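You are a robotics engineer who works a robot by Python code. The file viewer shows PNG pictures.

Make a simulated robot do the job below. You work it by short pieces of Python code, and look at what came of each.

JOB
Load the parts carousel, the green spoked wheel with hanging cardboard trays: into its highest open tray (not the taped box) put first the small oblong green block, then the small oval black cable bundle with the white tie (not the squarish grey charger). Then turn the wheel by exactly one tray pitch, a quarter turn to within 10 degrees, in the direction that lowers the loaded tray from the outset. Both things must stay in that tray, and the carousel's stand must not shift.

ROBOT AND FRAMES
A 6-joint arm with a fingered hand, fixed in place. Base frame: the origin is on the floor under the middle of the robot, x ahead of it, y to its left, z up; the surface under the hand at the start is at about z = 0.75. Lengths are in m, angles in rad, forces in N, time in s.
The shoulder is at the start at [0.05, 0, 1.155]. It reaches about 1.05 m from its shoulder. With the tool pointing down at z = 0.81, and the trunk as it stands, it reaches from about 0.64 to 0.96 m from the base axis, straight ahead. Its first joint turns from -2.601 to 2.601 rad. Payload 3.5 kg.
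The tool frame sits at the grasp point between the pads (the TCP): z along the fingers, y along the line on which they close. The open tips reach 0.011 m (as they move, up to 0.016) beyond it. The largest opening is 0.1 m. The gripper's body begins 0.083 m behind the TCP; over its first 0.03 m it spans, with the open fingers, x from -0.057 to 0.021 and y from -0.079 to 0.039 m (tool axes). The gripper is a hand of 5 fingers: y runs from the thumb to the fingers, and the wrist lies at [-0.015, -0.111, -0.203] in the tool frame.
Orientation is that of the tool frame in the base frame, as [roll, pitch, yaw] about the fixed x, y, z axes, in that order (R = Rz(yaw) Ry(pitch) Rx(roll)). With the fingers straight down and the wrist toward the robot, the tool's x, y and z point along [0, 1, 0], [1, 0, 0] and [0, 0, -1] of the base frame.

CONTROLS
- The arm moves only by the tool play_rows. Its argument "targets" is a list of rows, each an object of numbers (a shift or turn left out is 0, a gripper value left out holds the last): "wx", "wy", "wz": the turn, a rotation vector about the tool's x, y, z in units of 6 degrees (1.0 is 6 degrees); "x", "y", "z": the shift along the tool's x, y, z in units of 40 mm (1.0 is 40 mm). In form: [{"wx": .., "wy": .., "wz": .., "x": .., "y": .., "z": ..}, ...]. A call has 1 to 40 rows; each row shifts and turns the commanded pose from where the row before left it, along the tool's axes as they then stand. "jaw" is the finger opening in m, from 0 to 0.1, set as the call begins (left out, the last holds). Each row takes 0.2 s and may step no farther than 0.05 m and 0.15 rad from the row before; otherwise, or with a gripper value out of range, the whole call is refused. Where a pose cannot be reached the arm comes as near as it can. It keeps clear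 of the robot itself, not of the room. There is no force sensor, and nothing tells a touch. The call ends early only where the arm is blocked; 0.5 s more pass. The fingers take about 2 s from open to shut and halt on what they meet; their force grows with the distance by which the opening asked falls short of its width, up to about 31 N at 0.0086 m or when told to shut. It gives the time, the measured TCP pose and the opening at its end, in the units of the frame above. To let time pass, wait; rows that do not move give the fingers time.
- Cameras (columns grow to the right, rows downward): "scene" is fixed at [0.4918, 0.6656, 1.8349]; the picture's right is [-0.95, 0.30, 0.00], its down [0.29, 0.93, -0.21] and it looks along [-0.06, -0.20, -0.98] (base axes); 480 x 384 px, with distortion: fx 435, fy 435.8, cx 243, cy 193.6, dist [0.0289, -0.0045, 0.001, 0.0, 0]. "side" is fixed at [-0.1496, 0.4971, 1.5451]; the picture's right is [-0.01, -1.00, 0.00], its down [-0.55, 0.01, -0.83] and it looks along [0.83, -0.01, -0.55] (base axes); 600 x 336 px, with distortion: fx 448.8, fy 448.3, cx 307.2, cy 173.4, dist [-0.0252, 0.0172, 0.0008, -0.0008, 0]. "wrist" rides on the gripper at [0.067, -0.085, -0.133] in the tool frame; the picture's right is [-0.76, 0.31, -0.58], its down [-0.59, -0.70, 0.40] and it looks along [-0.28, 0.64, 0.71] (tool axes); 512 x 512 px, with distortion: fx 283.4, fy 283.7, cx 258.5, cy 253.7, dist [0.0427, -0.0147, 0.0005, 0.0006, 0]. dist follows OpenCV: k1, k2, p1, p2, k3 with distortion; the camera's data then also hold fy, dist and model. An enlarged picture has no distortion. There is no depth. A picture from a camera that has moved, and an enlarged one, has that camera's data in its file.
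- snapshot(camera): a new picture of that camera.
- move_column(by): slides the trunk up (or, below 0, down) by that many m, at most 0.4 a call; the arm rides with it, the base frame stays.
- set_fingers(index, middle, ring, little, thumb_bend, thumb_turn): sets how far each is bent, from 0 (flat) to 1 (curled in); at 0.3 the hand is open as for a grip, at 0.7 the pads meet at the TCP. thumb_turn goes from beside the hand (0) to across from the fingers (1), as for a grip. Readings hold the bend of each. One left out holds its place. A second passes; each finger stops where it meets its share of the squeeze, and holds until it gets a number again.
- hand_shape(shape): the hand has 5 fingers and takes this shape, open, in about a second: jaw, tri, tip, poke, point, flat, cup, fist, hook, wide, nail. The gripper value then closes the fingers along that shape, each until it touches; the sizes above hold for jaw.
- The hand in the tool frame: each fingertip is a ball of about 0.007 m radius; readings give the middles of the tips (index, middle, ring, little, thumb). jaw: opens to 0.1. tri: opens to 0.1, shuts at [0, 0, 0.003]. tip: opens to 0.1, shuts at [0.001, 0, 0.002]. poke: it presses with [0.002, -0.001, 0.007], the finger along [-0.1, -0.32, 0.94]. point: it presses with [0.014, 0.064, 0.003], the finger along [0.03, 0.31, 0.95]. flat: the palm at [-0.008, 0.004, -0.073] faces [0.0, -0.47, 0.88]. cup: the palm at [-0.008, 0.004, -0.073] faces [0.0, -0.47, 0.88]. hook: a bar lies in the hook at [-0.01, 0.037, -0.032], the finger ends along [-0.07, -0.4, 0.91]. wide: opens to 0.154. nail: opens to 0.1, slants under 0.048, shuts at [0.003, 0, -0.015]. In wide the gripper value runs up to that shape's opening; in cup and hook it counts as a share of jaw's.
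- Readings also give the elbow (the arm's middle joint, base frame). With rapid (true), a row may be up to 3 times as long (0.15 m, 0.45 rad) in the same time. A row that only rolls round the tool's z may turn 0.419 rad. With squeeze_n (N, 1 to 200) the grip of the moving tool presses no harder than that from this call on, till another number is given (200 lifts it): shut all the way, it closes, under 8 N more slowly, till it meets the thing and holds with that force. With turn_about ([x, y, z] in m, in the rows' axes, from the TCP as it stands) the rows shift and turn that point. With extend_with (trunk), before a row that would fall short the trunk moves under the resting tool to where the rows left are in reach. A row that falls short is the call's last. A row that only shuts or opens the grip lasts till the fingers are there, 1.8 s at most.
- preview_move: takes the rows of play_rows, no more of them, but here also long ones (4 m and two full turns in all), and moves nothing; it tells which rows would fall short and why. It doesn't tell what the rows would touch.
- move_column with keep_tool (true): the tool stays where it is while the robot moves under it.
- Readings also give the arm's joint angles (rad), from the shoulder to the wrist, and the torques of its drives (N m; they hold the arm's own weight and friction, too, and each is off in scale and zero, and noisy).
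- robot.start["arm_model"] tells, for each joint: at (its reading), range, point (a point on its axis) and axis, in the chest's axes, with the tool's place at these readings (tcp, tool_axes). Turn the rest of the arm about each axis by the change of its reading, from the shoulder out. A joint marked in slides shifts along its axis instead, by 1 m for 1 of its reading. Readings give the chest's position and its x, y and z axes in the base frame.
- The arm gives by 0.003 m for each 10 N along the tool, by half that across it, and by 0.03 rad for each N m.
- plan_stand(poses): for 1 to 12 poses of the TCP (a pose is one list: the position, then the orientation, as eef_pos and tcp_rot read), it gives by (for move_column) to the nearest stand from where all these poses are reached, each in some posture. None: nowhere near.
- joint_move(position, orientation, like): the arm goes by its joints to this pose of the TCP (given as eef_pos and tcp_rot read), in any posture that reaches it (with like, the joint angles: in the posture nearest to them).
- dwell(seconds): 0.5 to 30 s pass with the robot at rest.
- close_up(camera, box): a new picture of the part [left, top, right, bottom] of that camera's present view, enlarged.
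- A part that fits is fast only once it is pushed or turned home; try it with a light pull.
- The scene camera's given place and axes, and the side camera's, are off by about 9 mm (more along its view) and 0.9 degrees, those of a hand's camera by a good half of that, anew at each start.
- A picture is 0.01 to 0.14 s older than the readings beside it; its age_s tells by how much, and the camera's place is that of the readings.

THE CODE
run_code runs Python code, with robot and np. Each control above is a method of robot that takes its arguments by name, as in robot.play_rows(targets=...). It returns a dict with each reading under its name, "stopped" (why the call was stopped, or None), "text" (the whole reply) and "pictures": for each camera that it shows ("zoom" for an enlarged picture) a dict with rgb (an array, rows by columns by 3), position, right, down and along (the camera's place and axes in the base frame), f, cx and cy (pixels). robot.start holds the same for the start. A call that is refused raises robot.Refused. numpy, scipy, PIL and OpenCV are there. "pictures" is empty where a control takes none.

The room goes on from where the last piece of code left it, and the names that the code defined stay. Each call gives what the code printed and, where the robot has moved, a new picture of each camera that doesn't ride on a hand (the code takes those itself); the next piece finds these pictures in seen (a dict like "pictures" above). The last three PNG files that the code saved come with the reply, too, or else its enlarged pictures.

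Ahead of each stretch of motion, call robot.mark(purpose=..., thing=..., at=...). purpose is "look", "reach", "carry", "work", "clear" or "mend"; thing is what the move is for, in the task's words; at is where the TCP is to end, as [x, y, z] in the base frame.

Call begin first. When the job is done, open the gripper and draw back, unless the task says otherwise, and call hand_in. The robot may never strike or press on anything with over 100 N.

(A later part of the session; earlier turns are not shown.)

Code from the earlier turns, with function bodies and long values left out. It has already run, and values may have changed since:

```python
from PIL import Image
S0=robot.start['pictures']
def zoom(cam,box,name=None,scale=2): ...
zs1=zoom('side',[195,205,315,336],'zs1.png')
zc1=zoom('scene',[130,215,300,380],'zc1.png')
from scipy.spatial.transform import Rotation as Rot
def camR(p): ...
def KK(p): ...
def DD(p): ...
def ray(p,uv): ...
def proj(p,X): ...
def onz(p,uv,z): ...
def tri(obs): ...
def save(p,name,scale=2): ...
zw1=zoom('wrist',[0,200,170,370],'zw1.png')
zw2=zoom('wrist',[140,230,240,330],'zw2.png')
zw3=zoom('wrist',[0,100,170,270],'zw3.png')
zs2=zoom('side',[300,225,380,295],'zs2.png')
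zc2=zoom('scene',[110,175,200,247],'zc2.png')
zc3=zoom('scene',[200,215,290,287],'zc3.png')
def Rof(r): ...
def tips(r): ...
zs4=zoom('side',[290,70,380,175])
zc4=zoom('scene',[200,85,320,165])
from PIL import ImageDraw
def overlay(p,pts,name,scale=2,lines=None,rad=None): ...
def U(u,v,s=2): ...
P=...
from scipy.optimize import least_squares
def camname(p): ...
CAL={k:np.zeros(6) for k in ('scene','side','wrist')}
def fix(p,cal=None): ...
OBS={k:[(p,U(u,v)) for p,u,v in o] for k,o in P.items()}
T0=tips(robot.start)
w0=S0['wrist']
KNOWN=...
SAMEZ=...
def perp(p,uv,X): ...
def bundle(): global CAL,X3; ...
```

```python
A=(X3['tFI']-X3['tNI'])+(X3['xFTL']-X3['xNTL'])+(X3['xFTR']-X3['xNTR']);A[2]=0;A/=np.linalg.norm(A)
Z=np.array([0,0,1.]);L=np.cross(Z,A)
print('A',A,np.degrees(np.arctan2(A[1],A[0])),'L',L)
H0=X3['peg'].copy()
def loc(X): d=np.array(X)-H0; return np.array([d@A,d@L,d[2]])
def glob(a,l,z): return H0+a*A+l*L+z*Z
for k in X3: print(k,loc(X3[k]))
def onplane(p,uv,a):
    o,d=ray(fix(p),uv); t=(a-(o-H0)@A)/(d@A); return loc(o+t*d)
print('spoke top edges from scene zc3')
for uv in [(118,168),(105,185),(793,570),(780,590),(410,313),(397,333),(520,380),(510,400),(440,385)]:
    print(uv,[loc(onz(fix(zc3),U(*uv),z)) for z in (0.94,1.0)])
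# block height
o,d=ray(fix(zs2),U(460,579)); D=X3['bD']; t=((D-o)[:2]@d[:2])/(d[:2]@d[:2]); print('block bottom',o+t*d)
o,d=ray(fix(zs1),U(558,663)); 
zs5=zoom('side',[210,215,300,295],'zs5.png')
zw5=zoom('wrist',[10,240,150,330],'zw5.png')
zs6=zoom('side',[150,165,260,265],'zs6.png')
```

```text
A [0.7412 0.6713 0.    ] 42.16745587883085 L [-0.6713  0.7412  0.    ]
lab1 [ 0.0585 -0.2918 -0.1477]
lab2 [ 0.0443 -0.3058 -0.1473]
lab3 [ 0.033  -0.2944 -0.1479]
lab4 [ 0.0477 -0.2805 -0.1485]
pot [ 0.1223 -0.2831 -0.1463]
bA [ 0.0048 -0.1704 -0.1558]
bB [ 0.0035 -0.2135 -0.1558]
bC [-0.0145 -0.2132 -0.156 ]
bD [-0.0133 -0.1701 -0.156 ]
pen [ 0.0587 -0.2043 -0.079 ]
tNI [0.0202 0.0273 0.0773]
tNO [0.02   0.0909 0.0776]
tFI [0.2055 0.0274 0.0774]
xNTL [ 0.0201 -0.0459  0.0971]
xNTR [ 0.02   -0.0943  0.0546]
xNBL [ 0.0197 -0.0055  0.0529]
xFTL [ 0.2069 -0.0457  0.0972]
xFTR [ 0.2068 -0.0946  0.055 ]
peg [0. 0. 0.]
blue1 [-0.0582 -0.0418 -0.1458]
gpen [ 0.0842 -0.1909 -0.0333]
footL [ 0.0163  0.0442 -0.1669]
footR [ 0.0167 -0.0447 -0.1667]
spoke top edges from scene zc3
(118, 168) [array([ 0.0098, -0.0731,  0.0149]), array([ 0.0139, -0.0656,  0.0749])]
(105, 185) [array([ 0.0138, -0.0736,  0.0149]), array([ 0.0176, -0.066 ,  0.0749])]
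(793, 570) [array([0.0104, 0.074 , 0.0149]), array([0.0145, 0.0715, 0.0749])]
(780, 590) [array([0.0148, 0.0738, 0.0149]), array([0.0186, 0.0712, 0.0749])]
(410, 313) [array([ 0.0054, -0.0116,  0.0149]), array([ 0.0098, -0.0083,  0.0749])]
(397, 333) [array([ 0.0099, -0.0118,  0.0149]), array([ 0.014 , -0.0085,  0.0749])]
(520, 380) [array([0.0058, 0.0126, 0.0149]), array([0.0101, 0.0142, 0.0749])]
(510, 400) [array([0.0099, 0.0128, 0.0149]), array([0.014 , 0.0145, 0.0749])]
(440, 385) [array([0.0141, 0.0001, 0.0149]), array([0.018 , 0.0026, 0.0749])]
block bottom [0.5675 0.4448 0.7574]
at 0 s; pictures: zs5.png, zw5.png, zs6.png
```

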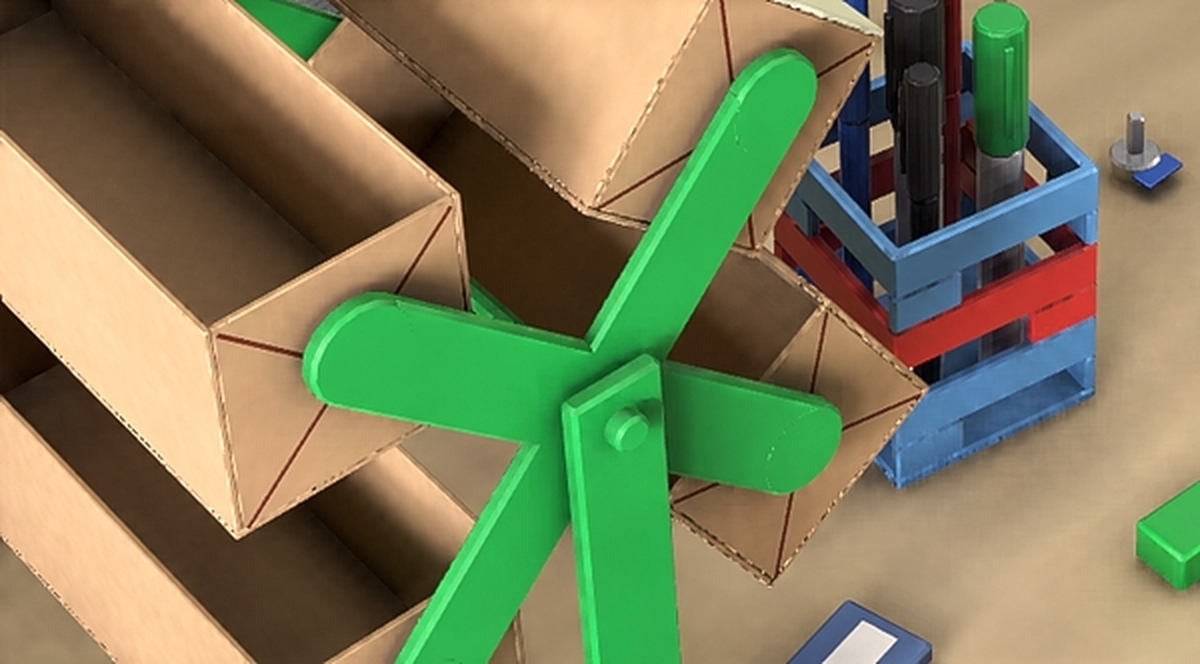

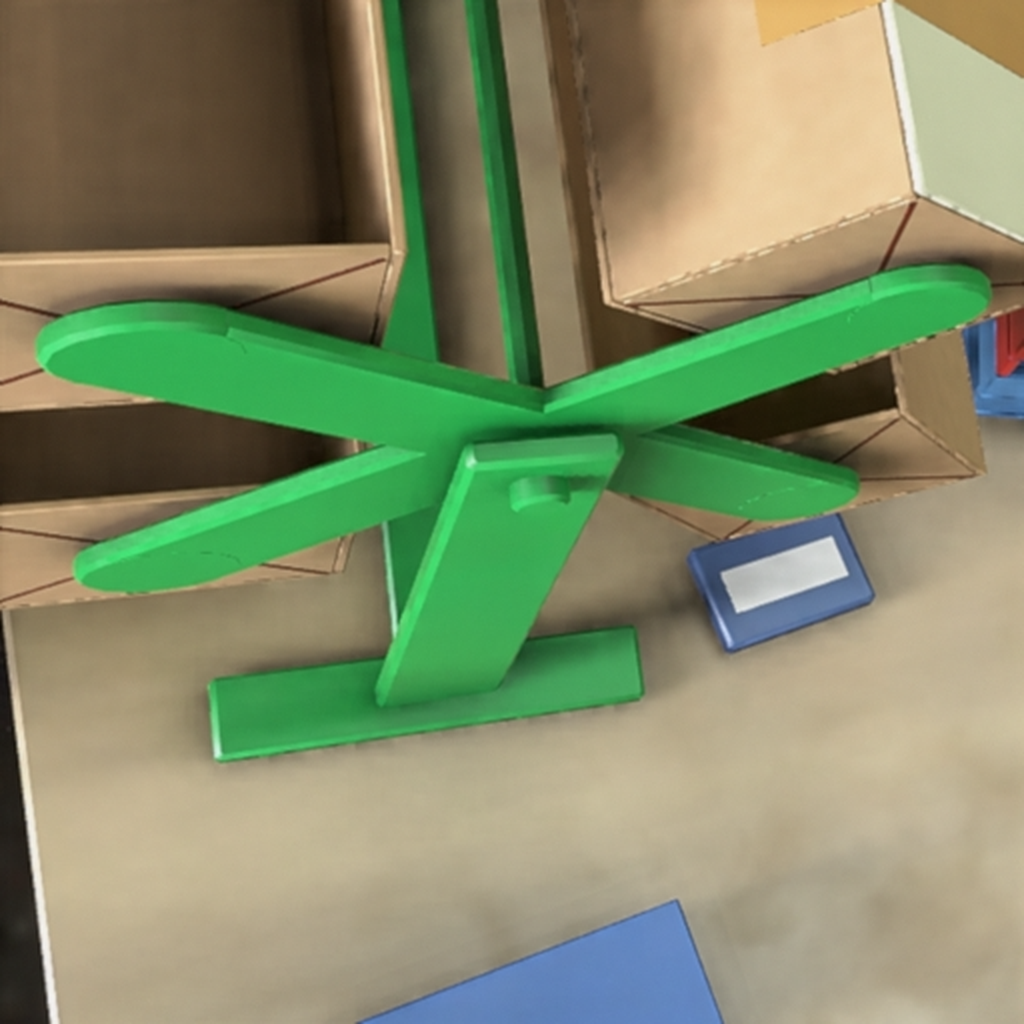

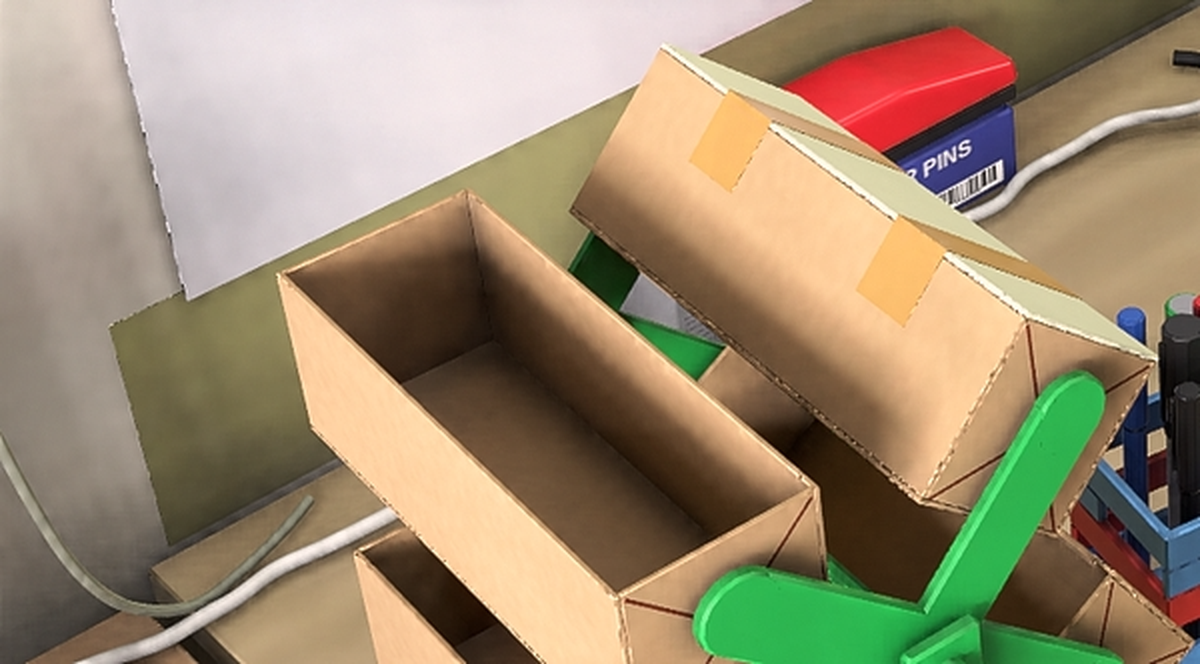

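```python
print('spoke outline at a=0.012')
for nm,uv in dict(crotch_top=(591,350),crotch_left=(535,447),s1top=(400,302),s1bot=(375,412),s1tip=(315,370),s2left=(741,96),s2right=(808,122),s2tip=(800,57),s3top=(812,402),s3bot=(775,492)).items():
    print(nm,onplane(zs5,U(*uv),0.0125))
for nm,uv in dict(crotch_top=(546,411),crotch_left=(422,455),s1top=(232,335),s2left=(871,290)).items():
    print(nm,onplane(zw5,U(*uv),0.0125))
print('tray corners a=0.02')
for nm,uv in dict(t1BO=(238,538),t1TO=(208,329),t1TI=(459,194),t3a=(829,305),t3b=(927,391),t3c=(771,584),t3d=(669,505),xb=(754,252),xbl=(587,210)).items():
    print(nm,onplane(zs5,U(*uv),0.020))
for nm,uv in dict(t4TO=(408,470),t4BO=(423,580),t4BI=(557,492)).items():
    print(nm,onplane(zs1,U(*uv),0.020))
print('floor far corner',onplane(zs6,U(493,340),0.203))
def tz(p,uv,z): return onz(fix(p),uv,z)
for nm,uv in dict(b1=(205,216),b2=(235,440),b3=(153,320),b4=(272,320)).items(): print(nm,tz(zc2,U(*uv),0.7775))
print('bottle',tri([(fix(zs1),U(1114,462)),(fix(zc4),U(232,698))]))
```

```text
spoke outline at a=0.012
crotch_top [0.0125 0.0014 0.0186]
crotch_left [ 0.0125  0.019  -0.0006]
s1top [0.0125 0.0493 0.0642]
s1bot [0.0125 0.0587 0.0377]
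s1tip [0.0125 0.0716 0.0589]
s2left [ 0.0125 -0.0453  0.0679]
s2right [ 0.0125 -0.0646  0.0488]
s2tip [ 0.0125 -0.0629  0.0696]
s3top [ 0.0125 -0.0624 -0.0412]
s3bot [ 0.0125 -0.0495 -0.0637]
crotch_top [0.0125 0.0005 0.0181]
crotch_left [ 0.0125  0.018  -0.0018]
s1top [0.0125 0.049  0.0637]
s2left [ 0.0125 -0.0436  0.0715]
tray corners a=0.02
t1BO [0.02   0.0917 0.0164]
t1TO [0.02   0.0907 0.0779]
t1TI [0.02   0.0272 0.0769]
t3a [ 0.02   -0.0749 -0.0217]
t3b [ 0.02   -0.1066 -0.0726]
t3c [ 0.02   -0.0525 -0.1052]
t3d [ 0.02   -0.0224 -0.0548]
xb [ 0.02   -0.0524  0.0101]
xbl [ 0.02   -0.0057  0.0521]
t4TO [ 0.02    0.0862 -0.0359]
t4BO [ 0.02    0.0872 -0.0977]
t4BI [ 0.02    0.0235 -0.098 ]
floor far corner [0.203  0.0299 0.0199]
b1 [0.69   0.3675 0.7775]
b2 [0.6963 0.4196 0.7775]
b3 [0.7072 0.3873 0.7775]
b4 [0.6815 0.3954 0.7775]
bottle (array([0.4406, 0.3914, 0.8686]), [0.0004, 0.0004])
at 0 s; pictures: none, as the robot has not moved
```

```python
za=zoom('side',[240,20,380,110],'za.png'); zb=zoom('scene',[280,60,410,164],'zb.png'); zc=zoom('scene',[80,100,260,280],'zc.png')
```

```text
at 0 s; pictures: za.png, zb.png, zc.png
```

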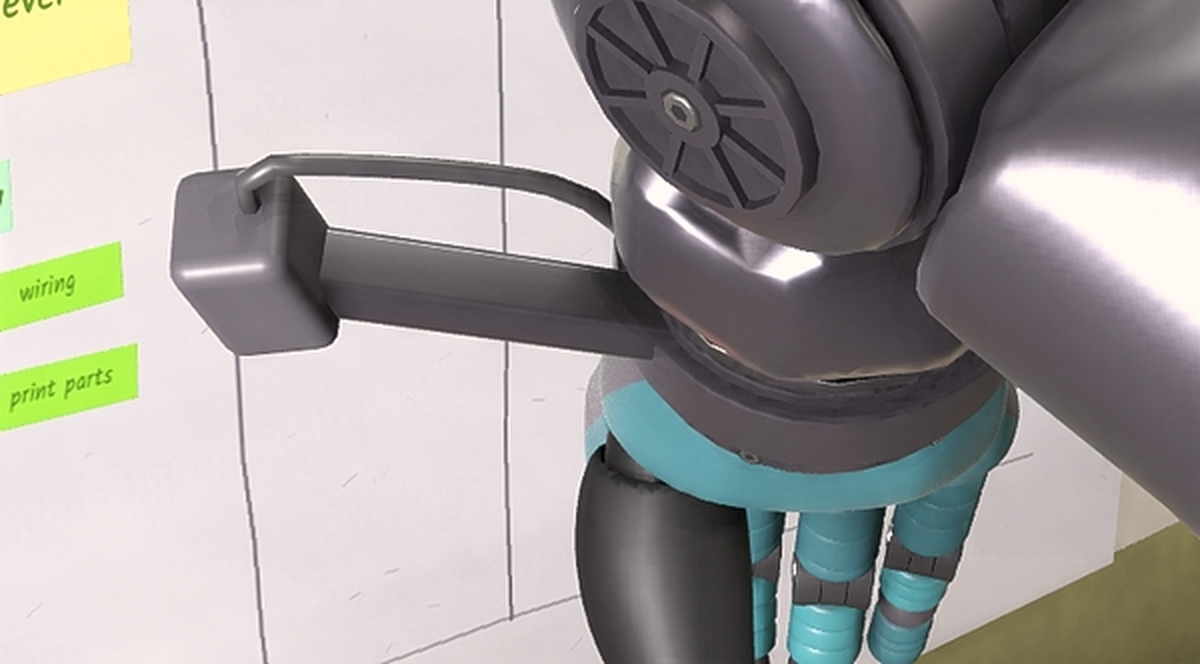

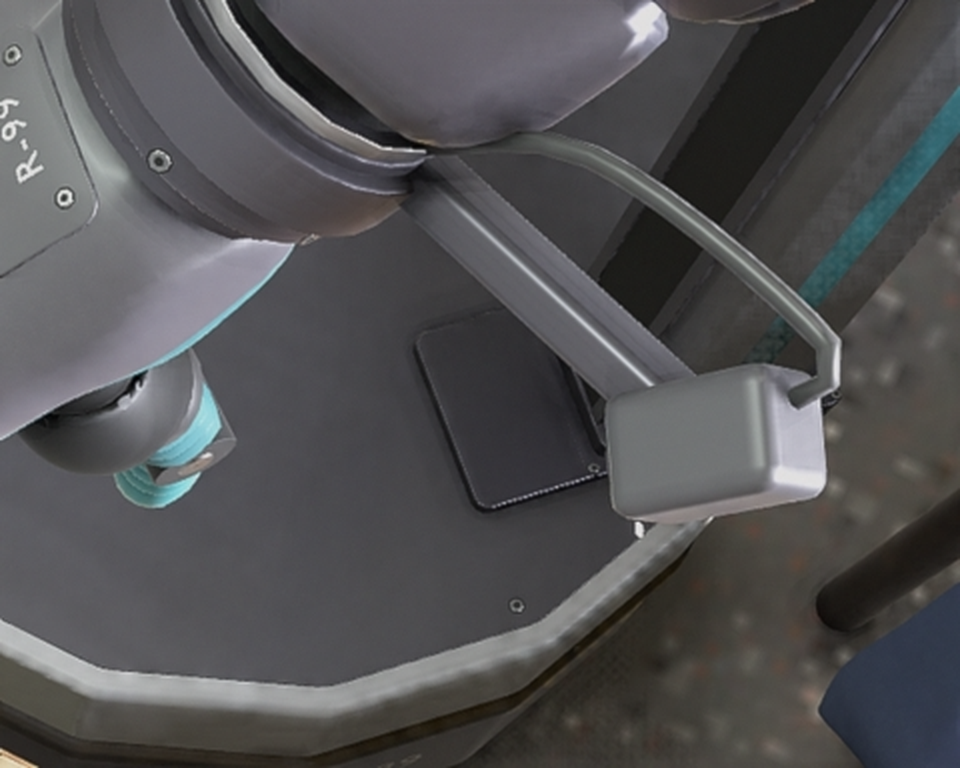

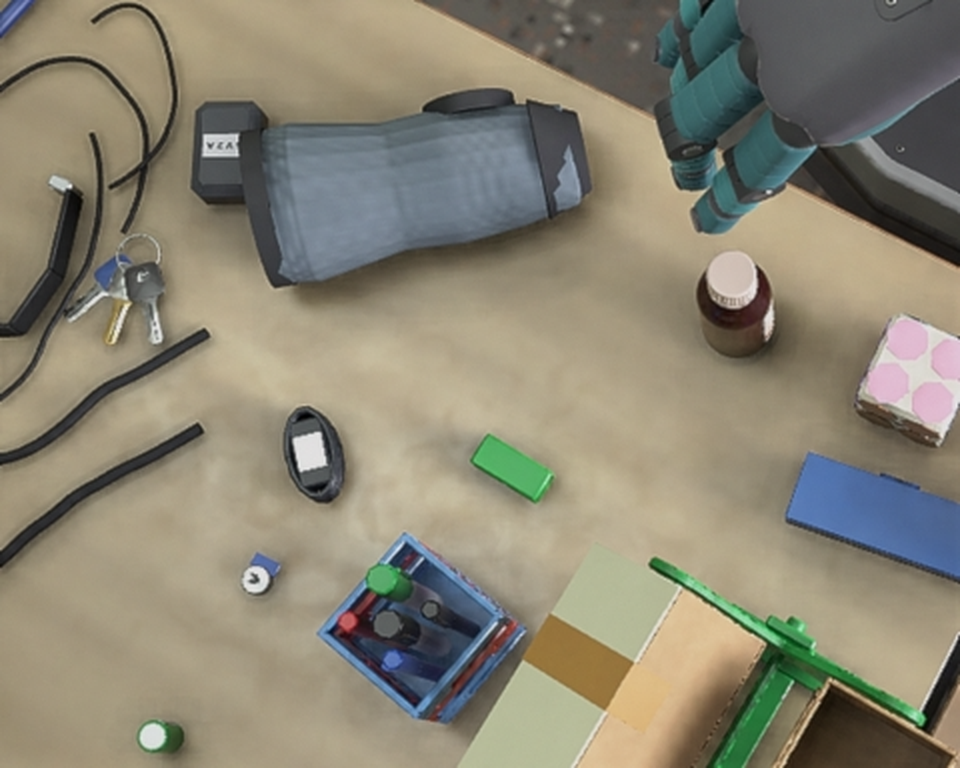

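```python
R0=Rof(robot.start);p0=np.array(robot.start['eef_pos'])
def totool(X,r=robot.start): return (np.array(X)-r['eef_pos'])@Rof(r)
X,e=tri([(fix(za),U(247,210)),(fix(zb),U(795,402))]);print('cam back',totool(X),e)
X,e=tri([(fix(za),U(270,160)),(fix(zb),U(835,345))]);print('cable',totool(X),e)
for uv in [(405,534),(318,634),(420,715),(497,612)]: X=tz(zc,U(*uv),0.846);print('penholder',X,loc(X))
print('penholder front',tri([(fix(zs2),U(135,197)),(fix(zc),U(497,612))]))
for uv in [(275,286),(330,278),(400,252),(550,218),(590,190),(245,130)]: print('umbrella',tz(zc,U(*uv),0.79))
def toolR(az,tilt=0,roll=0):
    # y of the tool along azimuth az; tilt>0: fingers point forward; roll>0: little-finger side raised
    a=np.radians(az); y=np.array([np.cos(a),np.sin(a),0]); z=np.array([0,0,-1.]); x=np.cross(y,z)
    R=np.array([x,y,z]).T
    return R@Rot.from_euler('x',-np.radians(tilt)).as_matrix()@Rot.from_euler('y',-np.radians(roll)).as_matrix()
def eul(R): return Rot.from_matrix(R).as_euler('xyz')
print(toolR(0,20), toolR(0,0,20))
def rows_from(p,R,way):
    rows=[]
    for q,S in way:
        d=R.T@(q-p)/0.04; w=Rot.from_matrix(R.T@S).as_rotvec()/np.radians(6)
        rows.append(dict(x=float(d[0]),y=float(d[1]),z=float(d[2]),wx=float(w[0]),wy=float(w[1]),wz=float(w[2]))); p,R=q,S
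    return rows
BL=np.mean([X3[k] for k in('bA','bB','bC','bD')],0); print('block',BL, np.degrees(np.arctan2(*(X3['bA']+X3['bD']-X3['bB']-X3['bC'])[1::-1])))
BU=np.array([0.6935,0.3935,0.7775])
way=[(BL+[0,0,.15],toolR(41)),(BL,toolR(41)),(BL+[0,0,.3],toolR(41)),(glob(.11,.059,.13),toolR(42)),(glob(.11,.059,.045),toolR(42)),(glob(.11,.059,.15),toolR(42)),(BU+[0,0,.3],toolR(83)),(BU-[0,0,.01],toolR(83))]
r=robot.preview_move(targets=rows_from(p0,R0,way));print(r['text'])
```

```text
cam back [ 0.0695 -0.1039 -0.16  ] [0.0001, 0.0001]
cable [ 0.0658 -0.1082 -0.1682] [0.0, 0.0]
penholder [0.6438 0.4681 0.846 ] [ 0.0587 -0.2043 -0.0791]
penholder [0.7004 0.505  0.846 ] [ 0.1254 -0.2149 -0.0791]
penholder [0.6608 0.5609 0.846 ] [ 0.1336 -0.1468 -0.0791]
penholder [0.6088 0.5219 0.846 ] [ 0.0688 -0.1409 -0.0791]
penholder front (array([0.6086, 0.5228, 0.8458]), [0.001, 0.001])
umbrella [0.6866 0.2975 0.79  ]
umbrella [0.6555 0.3023 0.79  ]
umbrella [0.6134 0.2994 0.79  ]
umbrella [0.5258 0.3056 0.79  ]
umbrella [0.4992 0.2963 0.79  ]
umbrella [0.6802 0.2012 0.79  ]
[[ 0.      0.9397  0.342 ]
 [ 1.      0.      0.    ]
 [ 0.      0.342  -0.9397]] [[ 0.      1.      0.    ]
 [ 0.9397  0.     -0.342 ]
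 [-0.342   0.     -0.9397]]
block [0.5883 0.4347 0.7692] 130.5312596583994
every row is in reach
fingertips at the last pose, as now bent (base frame): [[0.695, 0.45, 0.768], [0.712, 0.45, 0.764], [0.729, 0.447, 0.768], [0.743, 0.442, 0.789], [0.687, 0.337, 0.764]]
at 0 s; pictures: scene, side
```

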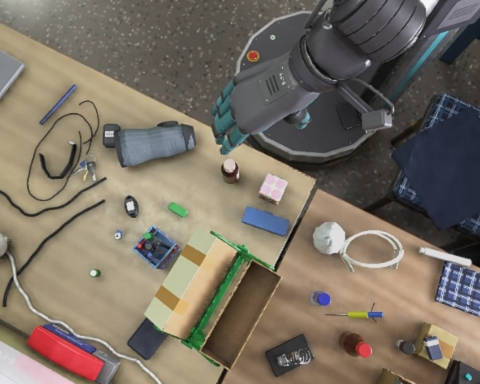

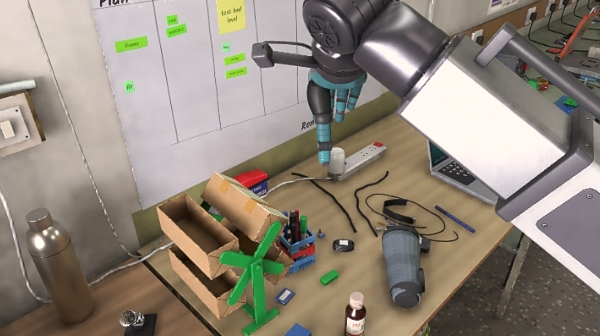

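```python
from scipy.spatial.transform import Slerp
STATE={'r':robot.start}
def cur(): r=STATE['r']; return np.array(r['eef_pos'],float),Rof(r)
def bez(Ps,t):
    Q=[np.array(p,float) for p in Ps]
    while len(Q)>1: Q=[(1-t)*a+t*b for a,b in zip(Q,Q[1:])]
    return Q[0]
def path(ctrl,R1,vmax=0.04,wmax=0.13,rot=(0,1),start=None,ramp=0.3):
    p,R=start or cur(); Ps=[p]+list(ctrl)
    ts=np.linspace(0,1,301); C=np.array([bez(Ps,t) for t in ts]); s=np.r_[0,np.cumsum(np.linalg.norm(np.diff(C,axis=0),axis=1))]
    sl=Slerp([0,1],Rot.from_matrix([R,R1]))
    uu=np.linspace(0,1,401); v=np.minimum(1,np.minimum(uu,1-uu)/ramp+0.15); F=np.r_[0,np.cumsum((v[1:]+v[:-1])/2)];F/=F[-1]
    for n in range(1,80):
        f=np.interp(np.arange(1,n+1)/n,uu,F)
        way=[]
        for x in f:
            g=np.clip((x-rot[0])/(rot[1]-rot[0]),0,1)
            way.append((np.array([np.interp(x*s[-1],s,C[:,k]) for k in range(3)]),sl(g).as_matrix()))
        rows=rows_from(p,R,way)
        if all(np.linalg.norm([q['x'],q['y'],q['z']])*.04<=vmax and np.linalg.norm([q['wx'],q['wy'],q['wz']])*np.radians(6)<=wmax for q in rows): return way
def show(r):
    STATE['r']=r
    for k in ('stopped','time_s','eef_pos','tcp_rot','opening','shape','bend','fingertips','joint angles','joint torques'): print(k,r.get(k))
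def play(way,**kw):
    p,R=cur(); r=robot.play_rows(targets=rows_from(p,R,way),**kw); show(r)
    print('err',np.array(r['eef_pos'])-way[-1][0],Rot.from_matrix(Rof(r)@way[-1][1].T).as_rotvec(), len(way)); return r
def snap(cam): return robot.snapshot(camera=cam)['pictures'][cam]
pre=np.array([BL[0],BL[1],0.835])
robot.mark(purpose='reach',thing='small oblong green block',at=[float(BL[0]),float(BL[1]),0.768])
show(robot.hand_shape(shape='tri'))
za=zoom('side',[240,40,400,180],'za.png'); zb=zoom('scene',[190,50,340,170],'zb.png'); w1=snap('wrist'); save(w1,'w.png')
```

```text
stopped None
time_s 0.9
eef_pos [0.4058, 0.4672, 1.2425]
tcp_rot [3.141, 0.003, 1.572]
opening 0.0998
shape tri
bend [0.31, 0.3, 0.91, 0.91, 0.29, 0.98]
fingertips [[0.0084, 0.0556, 0.0002], [-0.009, 0.0571, 0.0036], [-0.024, -0.0152, -0.0356], [-0.0345, -0.0141, -0.0409], [0.001, -0.0577, 0.0034]]
joint angles [-1.073, 2.086, 0.0, 0.11, -0.564, -1.714, 0.883]
joint torques [1.07, 16.42, -1.74, 12.87, -0.34, 0.49, -0.2]
at 1 s; pictures: scene, side, za.png, zb.png, w.png
```

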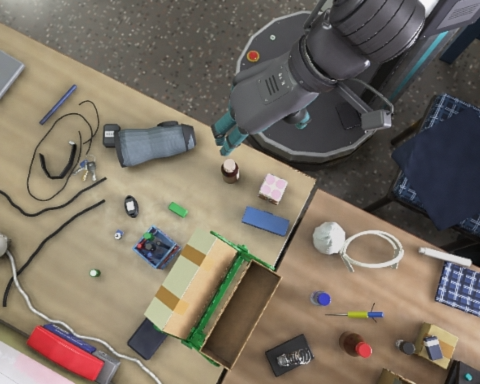

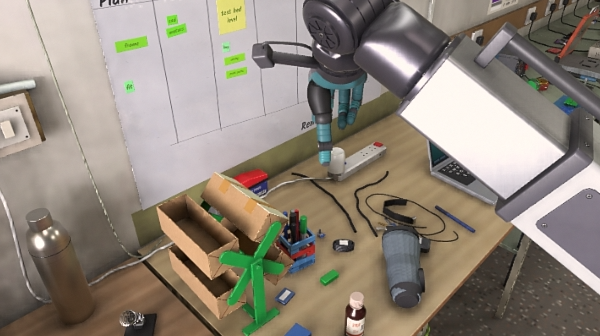

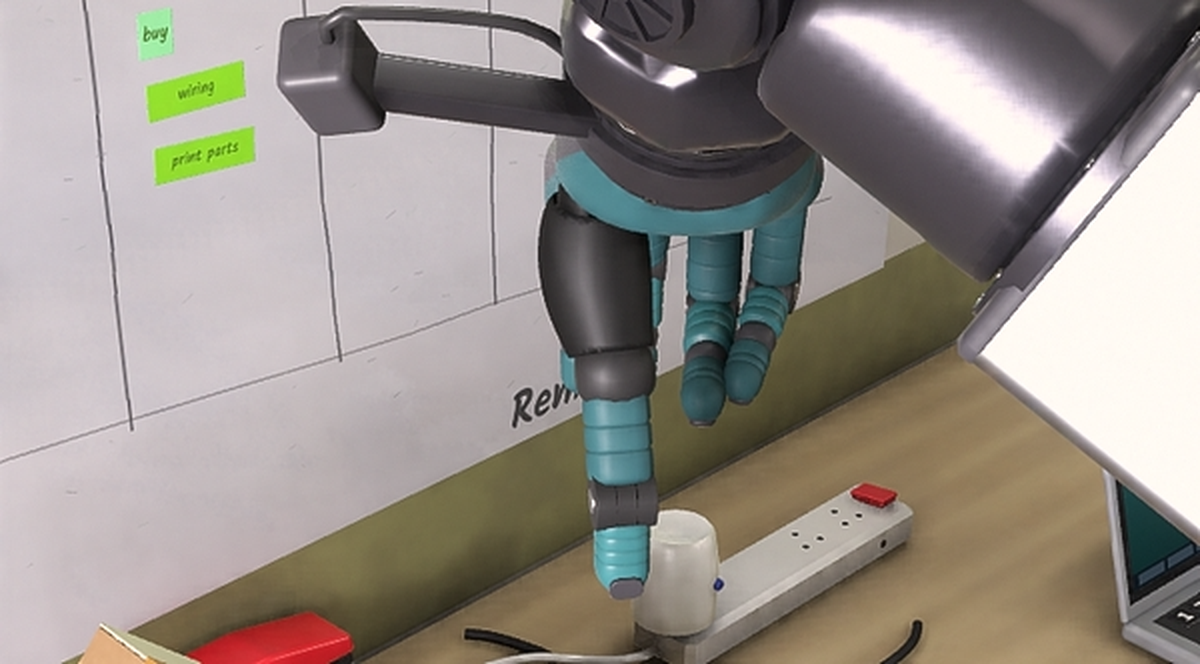

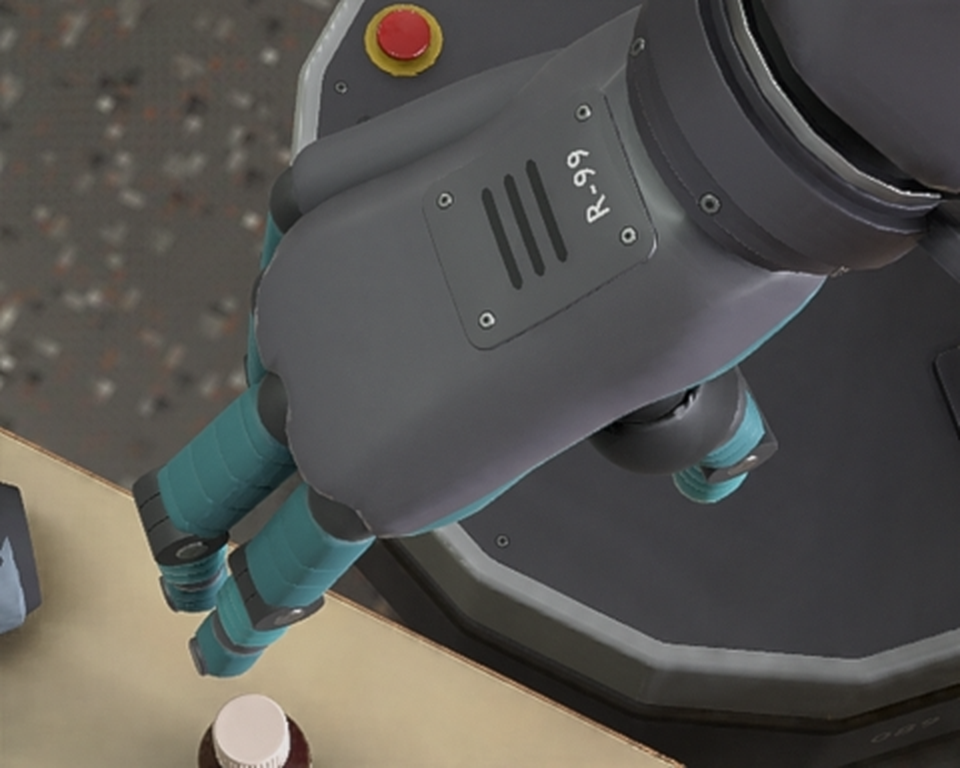

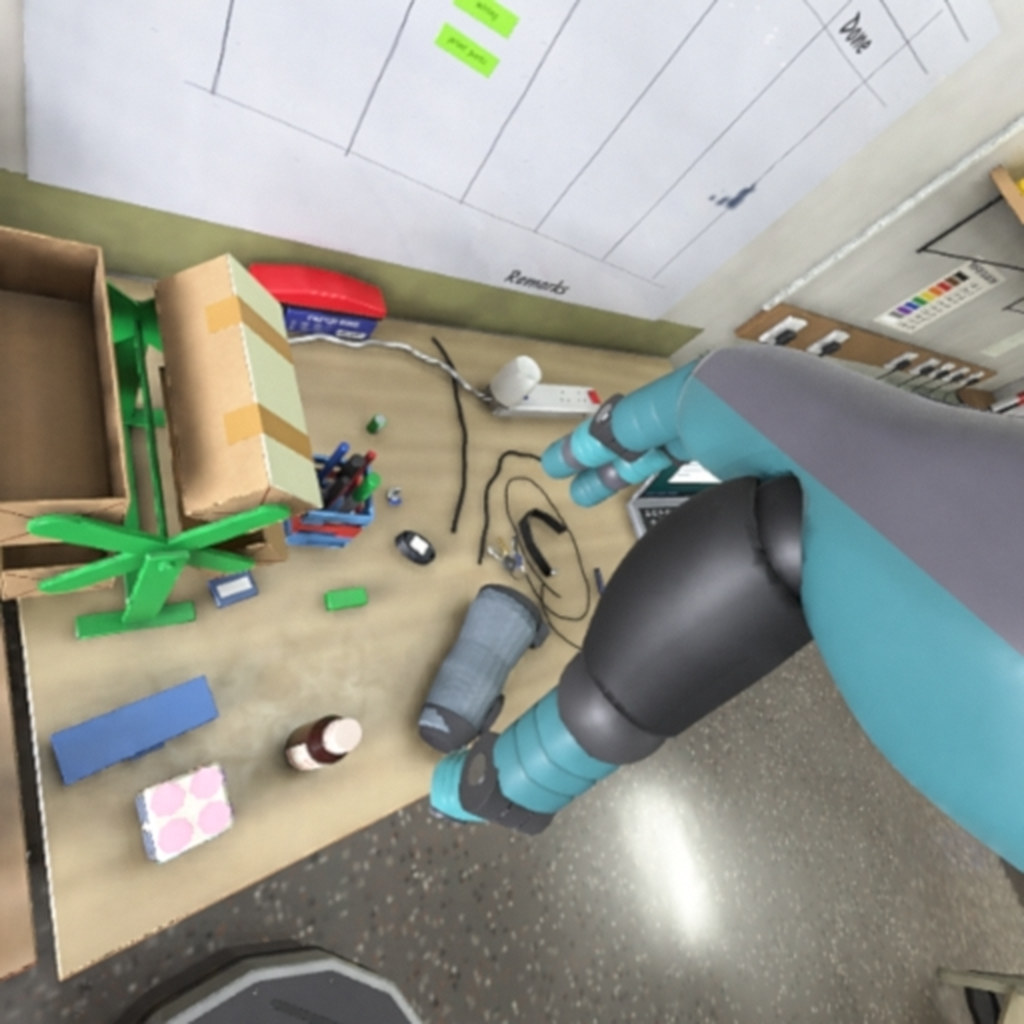

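```python
RB=toolR(41,0,10)
way=path([np.array([0.575,0.42,1.12]),np.array([BL[0],BL[1],0.98]),np.array([BL[0],BL[1],0.825])],RB,vmax=0.045,rot=(0,.75))
print(len(way))
r=play(way,jaw=0.042)
w2=snap('wrist'); overlay(fix(w2),np.r_[tips(r),[X3[k] for k in('bA','bB','bC','bD')]],'w.png')
zs=zoom('side',[270,190,400,310]); overlay(fix(zs),np.r_[tips(r),[X3[k] for k in('bA','bB','bC','bD')]],'s.png')
```

```text
14
stopped None
time_s 4.7
eef_pos [0.5874, 0.4359, 0.8263]
tcp_rot [3.137, 0.173, 2.284]
opening 0.041
shape tri
bend [0.53, 0.53, 0.94, 0.96, 0.54, 1.0]
fingertips [[0.008, 0.0278, 0.0038], [-0.0093, 0.028, 0.0042], [-0.0234, -0.0173, -0.0415], [-0.033, -0.0163, -0.0478], [-0.0005, -0.0293, 0.0026]]
joint angles [-0.707, 1.356, 0.0, 0.113, -0.202, -0.71, 0.045]
joint torques [1.21, 18.99, -1.82, -3.5, 0.01, 0.66, -0.14]
err [-0.0009  0.0012  0.0013] [ 0.0041 -0.0024 -0.0016] 14
at 5 s; pictures: scene, side, w.png, s.png
```

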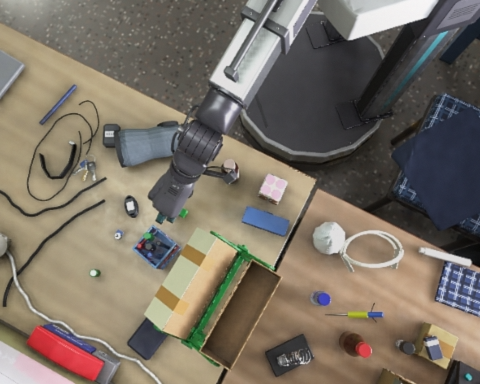

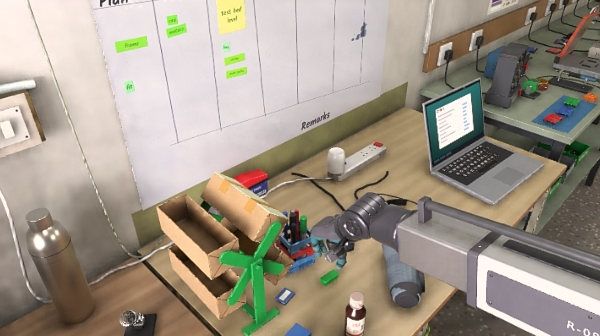

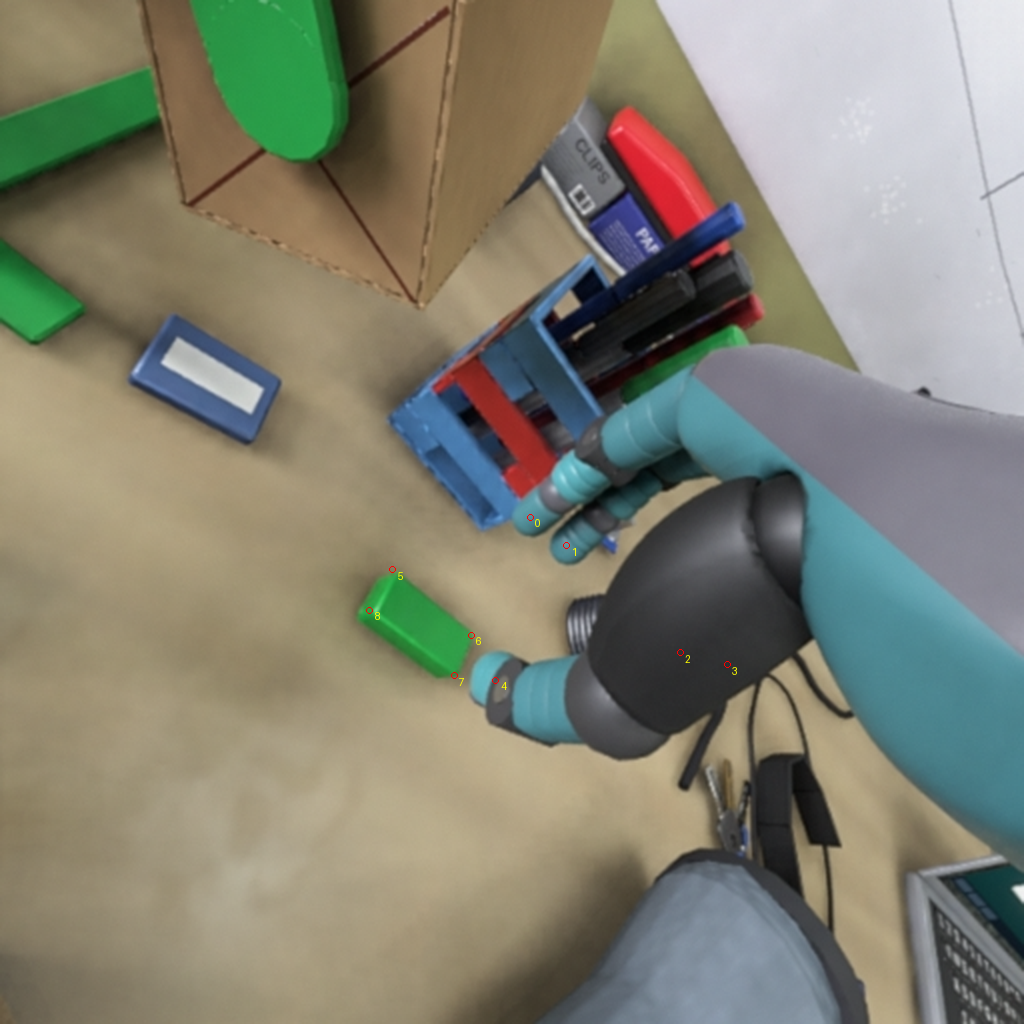

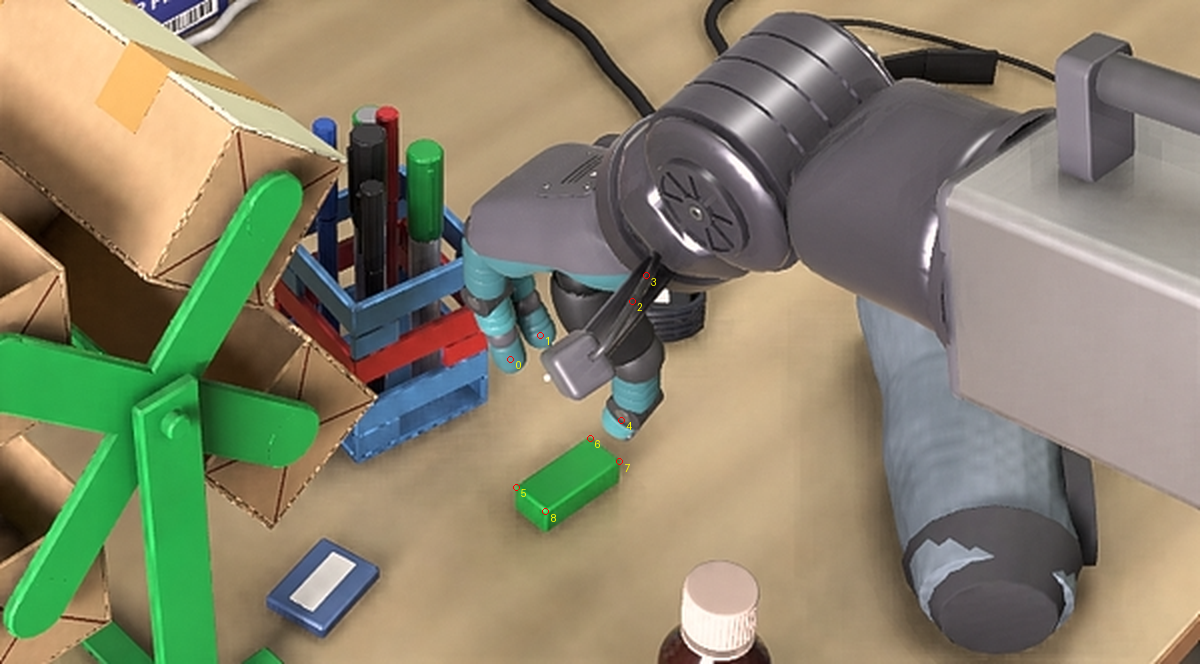

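```python
zw6=zoom('wrist',[165,270,255,360],'zw6.png'); zw7=zoom('wrist',[0,110,150,260],'zw7.png'); zs7=zoom('side',[230,280,310,336],'zs7.png')
```

```text
at 5 s; pictures: zw6.png, zw7.png, zs7.png
```

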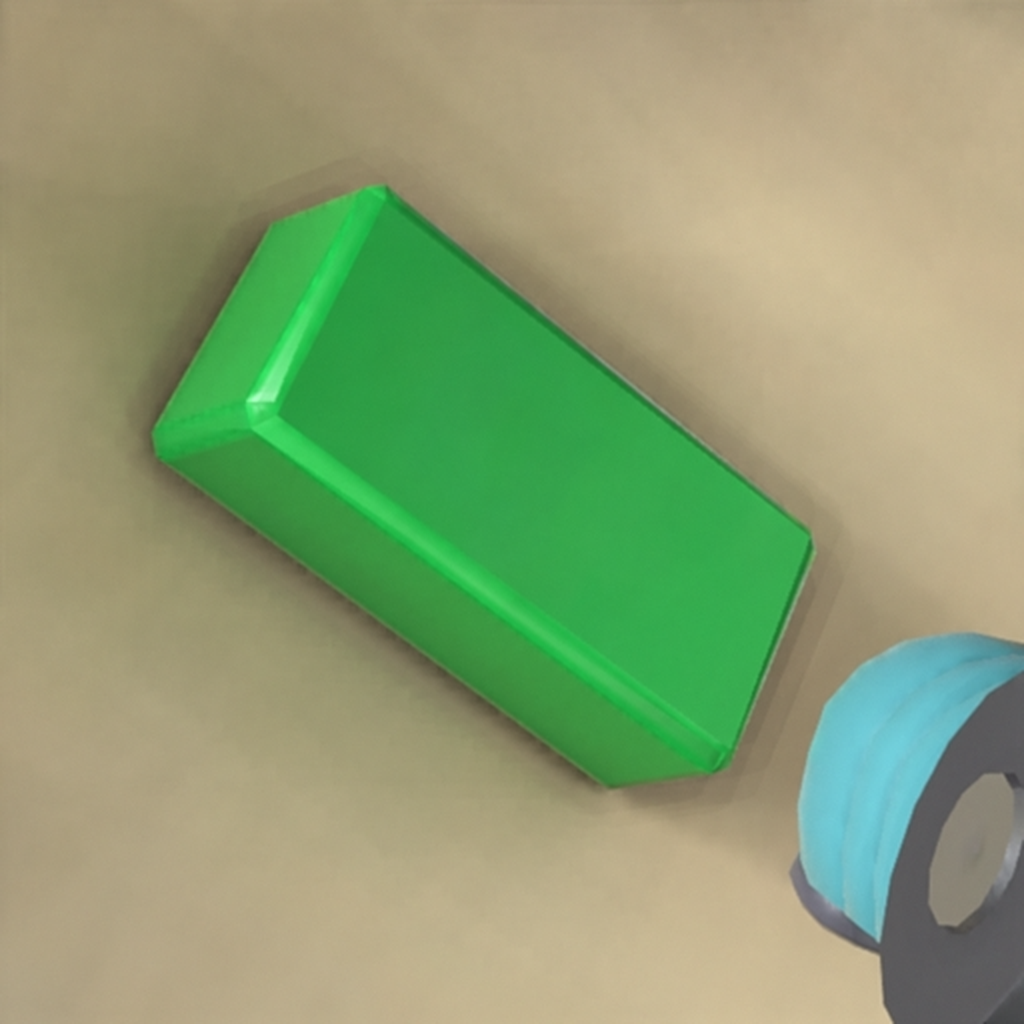

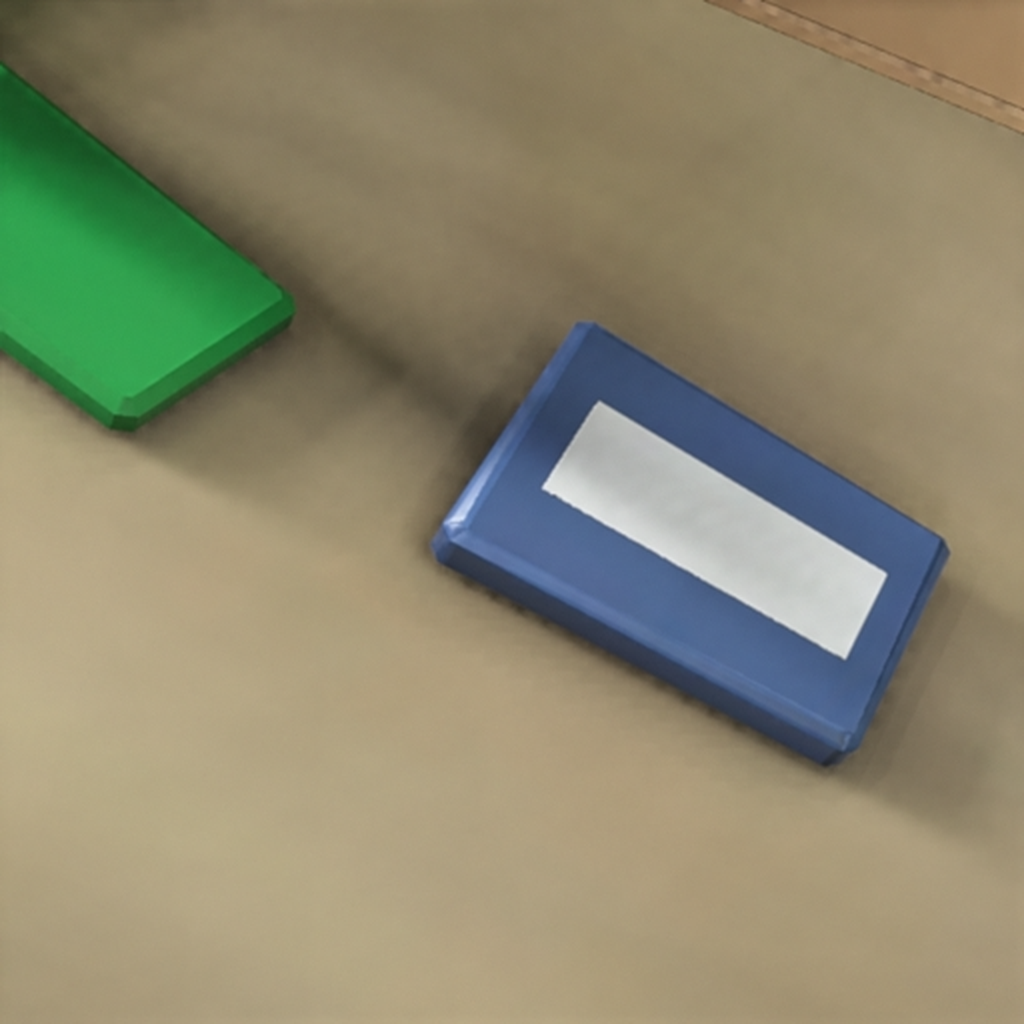

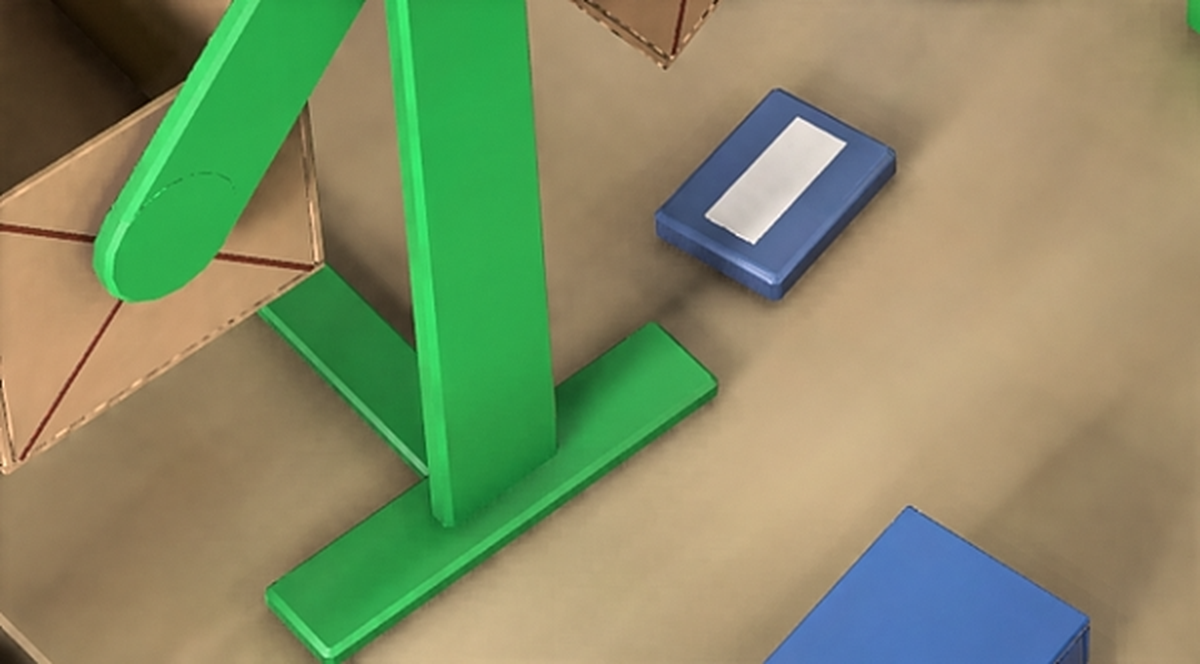

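```python
OBS['bA'].append((zw6,U(376,190)));OBS['bB'].append((zw6,U(811,540)));OBS['bC'].append((zw6,U(720,764)));OBS['bD'].append((zw6,U(259,413)))
OBS['bDb']=[(zs2,U(460,576)),(zw6,U(158,442)),(zw2,U(247,768))]
OBS['card1']=[(zs7,U(705,217)),(zw7,U(599,401)),(zw5,U(720,570))]
OBS['card2']=[(zs7,U(755,244)),(zw7,U(542,488)),(zw5,U(736,613))]
OBS['card3']=[(zs7,U(846,143)),(zw7,U(846,659)),(zw5,U(849,574))]
OBS['card4']=[(zs7,U(798,117)),(zw7,U(887,574)),(zw5,U(832,535))]
OBS['footR2']=[(zs7,U(715,383)),(zw7,U(122,408)),(zw5,U(642,695))]
T2=tips(r)
KNOWN+= [(zs,U(508,359),T2[0]),(zs,U(619,423),T2[4])]
bundle()
```

```text
25.67993324168495 {'scene': array([ 0.0014, -0.0073,  0.0154,  0.0109,  0.0057, -0.0017]), 'side': array([ 0.0006, -0.0011, -0.0086, -0.0023, -0.0013,  0.0057]), 'wrist': array([-0.0062,  0.0054, -0.0087,  0.0086, -0.0086,  0.0017])}
lab1 [0.7088 0.4019 0.7723] [0.0002, 0.0001, 0.0002]
lab2 [0.7077 0.3817 0.7728] [0.0001, 0.0004, 0.0003]
lab3 [0.6915 0.3826 0.7722] [0.0, 0.0001, 0.0001]
lab4 [0.6931 0.4029 0.7716] [0.0001, 0.0005, 0.0004]
pot [0.7509 0.4517 0.7738] [0.0001, 0.0003, 0.0004]
bA [0.586  0.4563 0.7638] [0.0002, 0.0004, 0.0001, 0.0002]
bB [0.6145 0.4233 0.7638] [0.0002, 0.0004, 0.0002, 0.0004]
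bC [0.6008 0.4113 0.7638] [0.0004, 0.0002, 0.0004, 0.0004]
bD [0.5724 0.4442 0.7637] [0.0001, 0.0004, 0.0005, 0.0004]
pen [0.649  0.4676 0.8418] [0.0003, 0.0002, 0.0005]
tNI [0.4619 0.6151 0.9996] [0.0002, 0.0001, 0.0002]
tNO [0.4186 0.6627 0.9997] [0.0005, 0.0005]
tFI [0.6007 0.741  0.9998] [0.0001, 0.0001]
xNTL [0.5113 0.5603 1.0199] [0.0011, 0.0007, 0.0008]
xNTR [0.5444 0.5239 0.9771] [0.0015, 0.0006, 0.0009]
xNBL [0.4839 0.5902 0.9749] [0.0018, 0.0008, 0.001]
xFTL [0.6513 0.6872 1.0201] [0.0007, 0.0007]
xFTR [0.6847 0.6505 0.9775] [0.0, 0.0]
peg [0.4658 0.5809 0.9213] [0.0004, 0.0007, 0.001]
blue1 [0.4515 0.51   0.7734] [0.0003, 0.0001, 0.0004]
gpen [0.6588 0.4951 0.8882] [0.0004, 0.0002, 0.0005]
footL [0.4489 0.625  0.752 ] [0.0002, 0.0002]
footR [0.5098 0.5587 0.7522] [0.0, 0.0]
bDb [0.5718 0.444  0.7534] [0.0001, 0.0003, 0.0003]
card1 [0.5319 0.5507 0.7568] [0.0003, 0.0001, 0.0003]
card2 [0.5244 0.5406 0.7575] [0.0002, 0.0002, 0.0004]
card3 [0.5493 0.5236 0.7576] [0.0002, 0.0001, 0.0001]
card4 [0.5561 0.5333 0.7574] [0.0001, 0.0001, 0.0001]
footR2 [0.4948 0.5468 0.7542] [0.0001, 0.0001, 0.0002]
[np.float64(0.0011), np.float64(0.0003), np.float64(0.0008), np.float64(0.0011), np.float64(0.0006), np.float64(0.0009), np.float64(0.0005), np.float64(0.0008), np.float64(0.0011), np.float64(0.0014), np.float64(0.0007), np.float64(0.0008), np.float64(0.0012)]
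at 5 s; pictures: none, as the robot has not moved
```

```python
def upd():
    global A,L,H0
    A=(X3['tFI']-X3['tNI'])+(X3['xFTL']-X3['xNTL'])+(X3['xFTR']-X3['xNTR']);A[2]=0;A/=np.linalg.norm(A);L=np.cross(Z,A);H0=X3['peg'].copy()
upd()
BL=np.mean([X3[k] for k in('bA','bB','bC','bD')],0);print(BL)
RB=toolR(41,0,3)
tgt=np.array([BL[0],BL[1],0.7645])
robot.mark(purpose='reach',thing='small oblong green block',at=[float(x) for x in tgt])
way=path([tgt+[0,0,.03],tgt],RB,vmax=0.016)
r=play(way)
w3=snap('wrist'); overlay(fix(w3),np.r_[tips(r),[X3[k] for k in('bA','bB','bC','bD')]],'w.png')
zs=zoom('side',[290,235,380,310]); overlay(fix(zs),np.r_[tips(r),[X3[k] for k in('bA','bB','bC','bD')]],'s.png')
zw=zoom('wrist',[200,230,330,360]); overlay(fix(zw),np.r_[tips(r),[X3[k] for k in('bA','bB','bC','bD')]],'z.png')
```

```text
[0.5934 0.4338 0.7638]
stopped None
time_s 6.2
eef_pos [0.5946, 0.4346, 0.7638]
tcp_rot [3.14, 0.052, 2.285]
opening 0.041
shape tri
bend [0.53, 0.53, 0.94, 0.96, 0.54, 1.0]
fingertips [[0.008, 0.0278, 0.0038], [-0.0093, 0.028, 0.0042], [-0.0234, -0.0173, -0.0415], [-0.033, -0.0163, -0.0478], [-0.0005, -0.0293, 0.0026]]
joint angles [-0.654, 1.26, 0.0, 0.134, -0.007, -0.611, -0.072]
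joint torques [0.67, 18.62, -1.93, -6.23, -0.02, 0.73, -0.1]
err [ 0.0012  0.0008 -0.0007] [ 0.0013 -0.001  -0.0013] 5
at 6 s; pictures: scene, side, w.png, s.png, z.png
```

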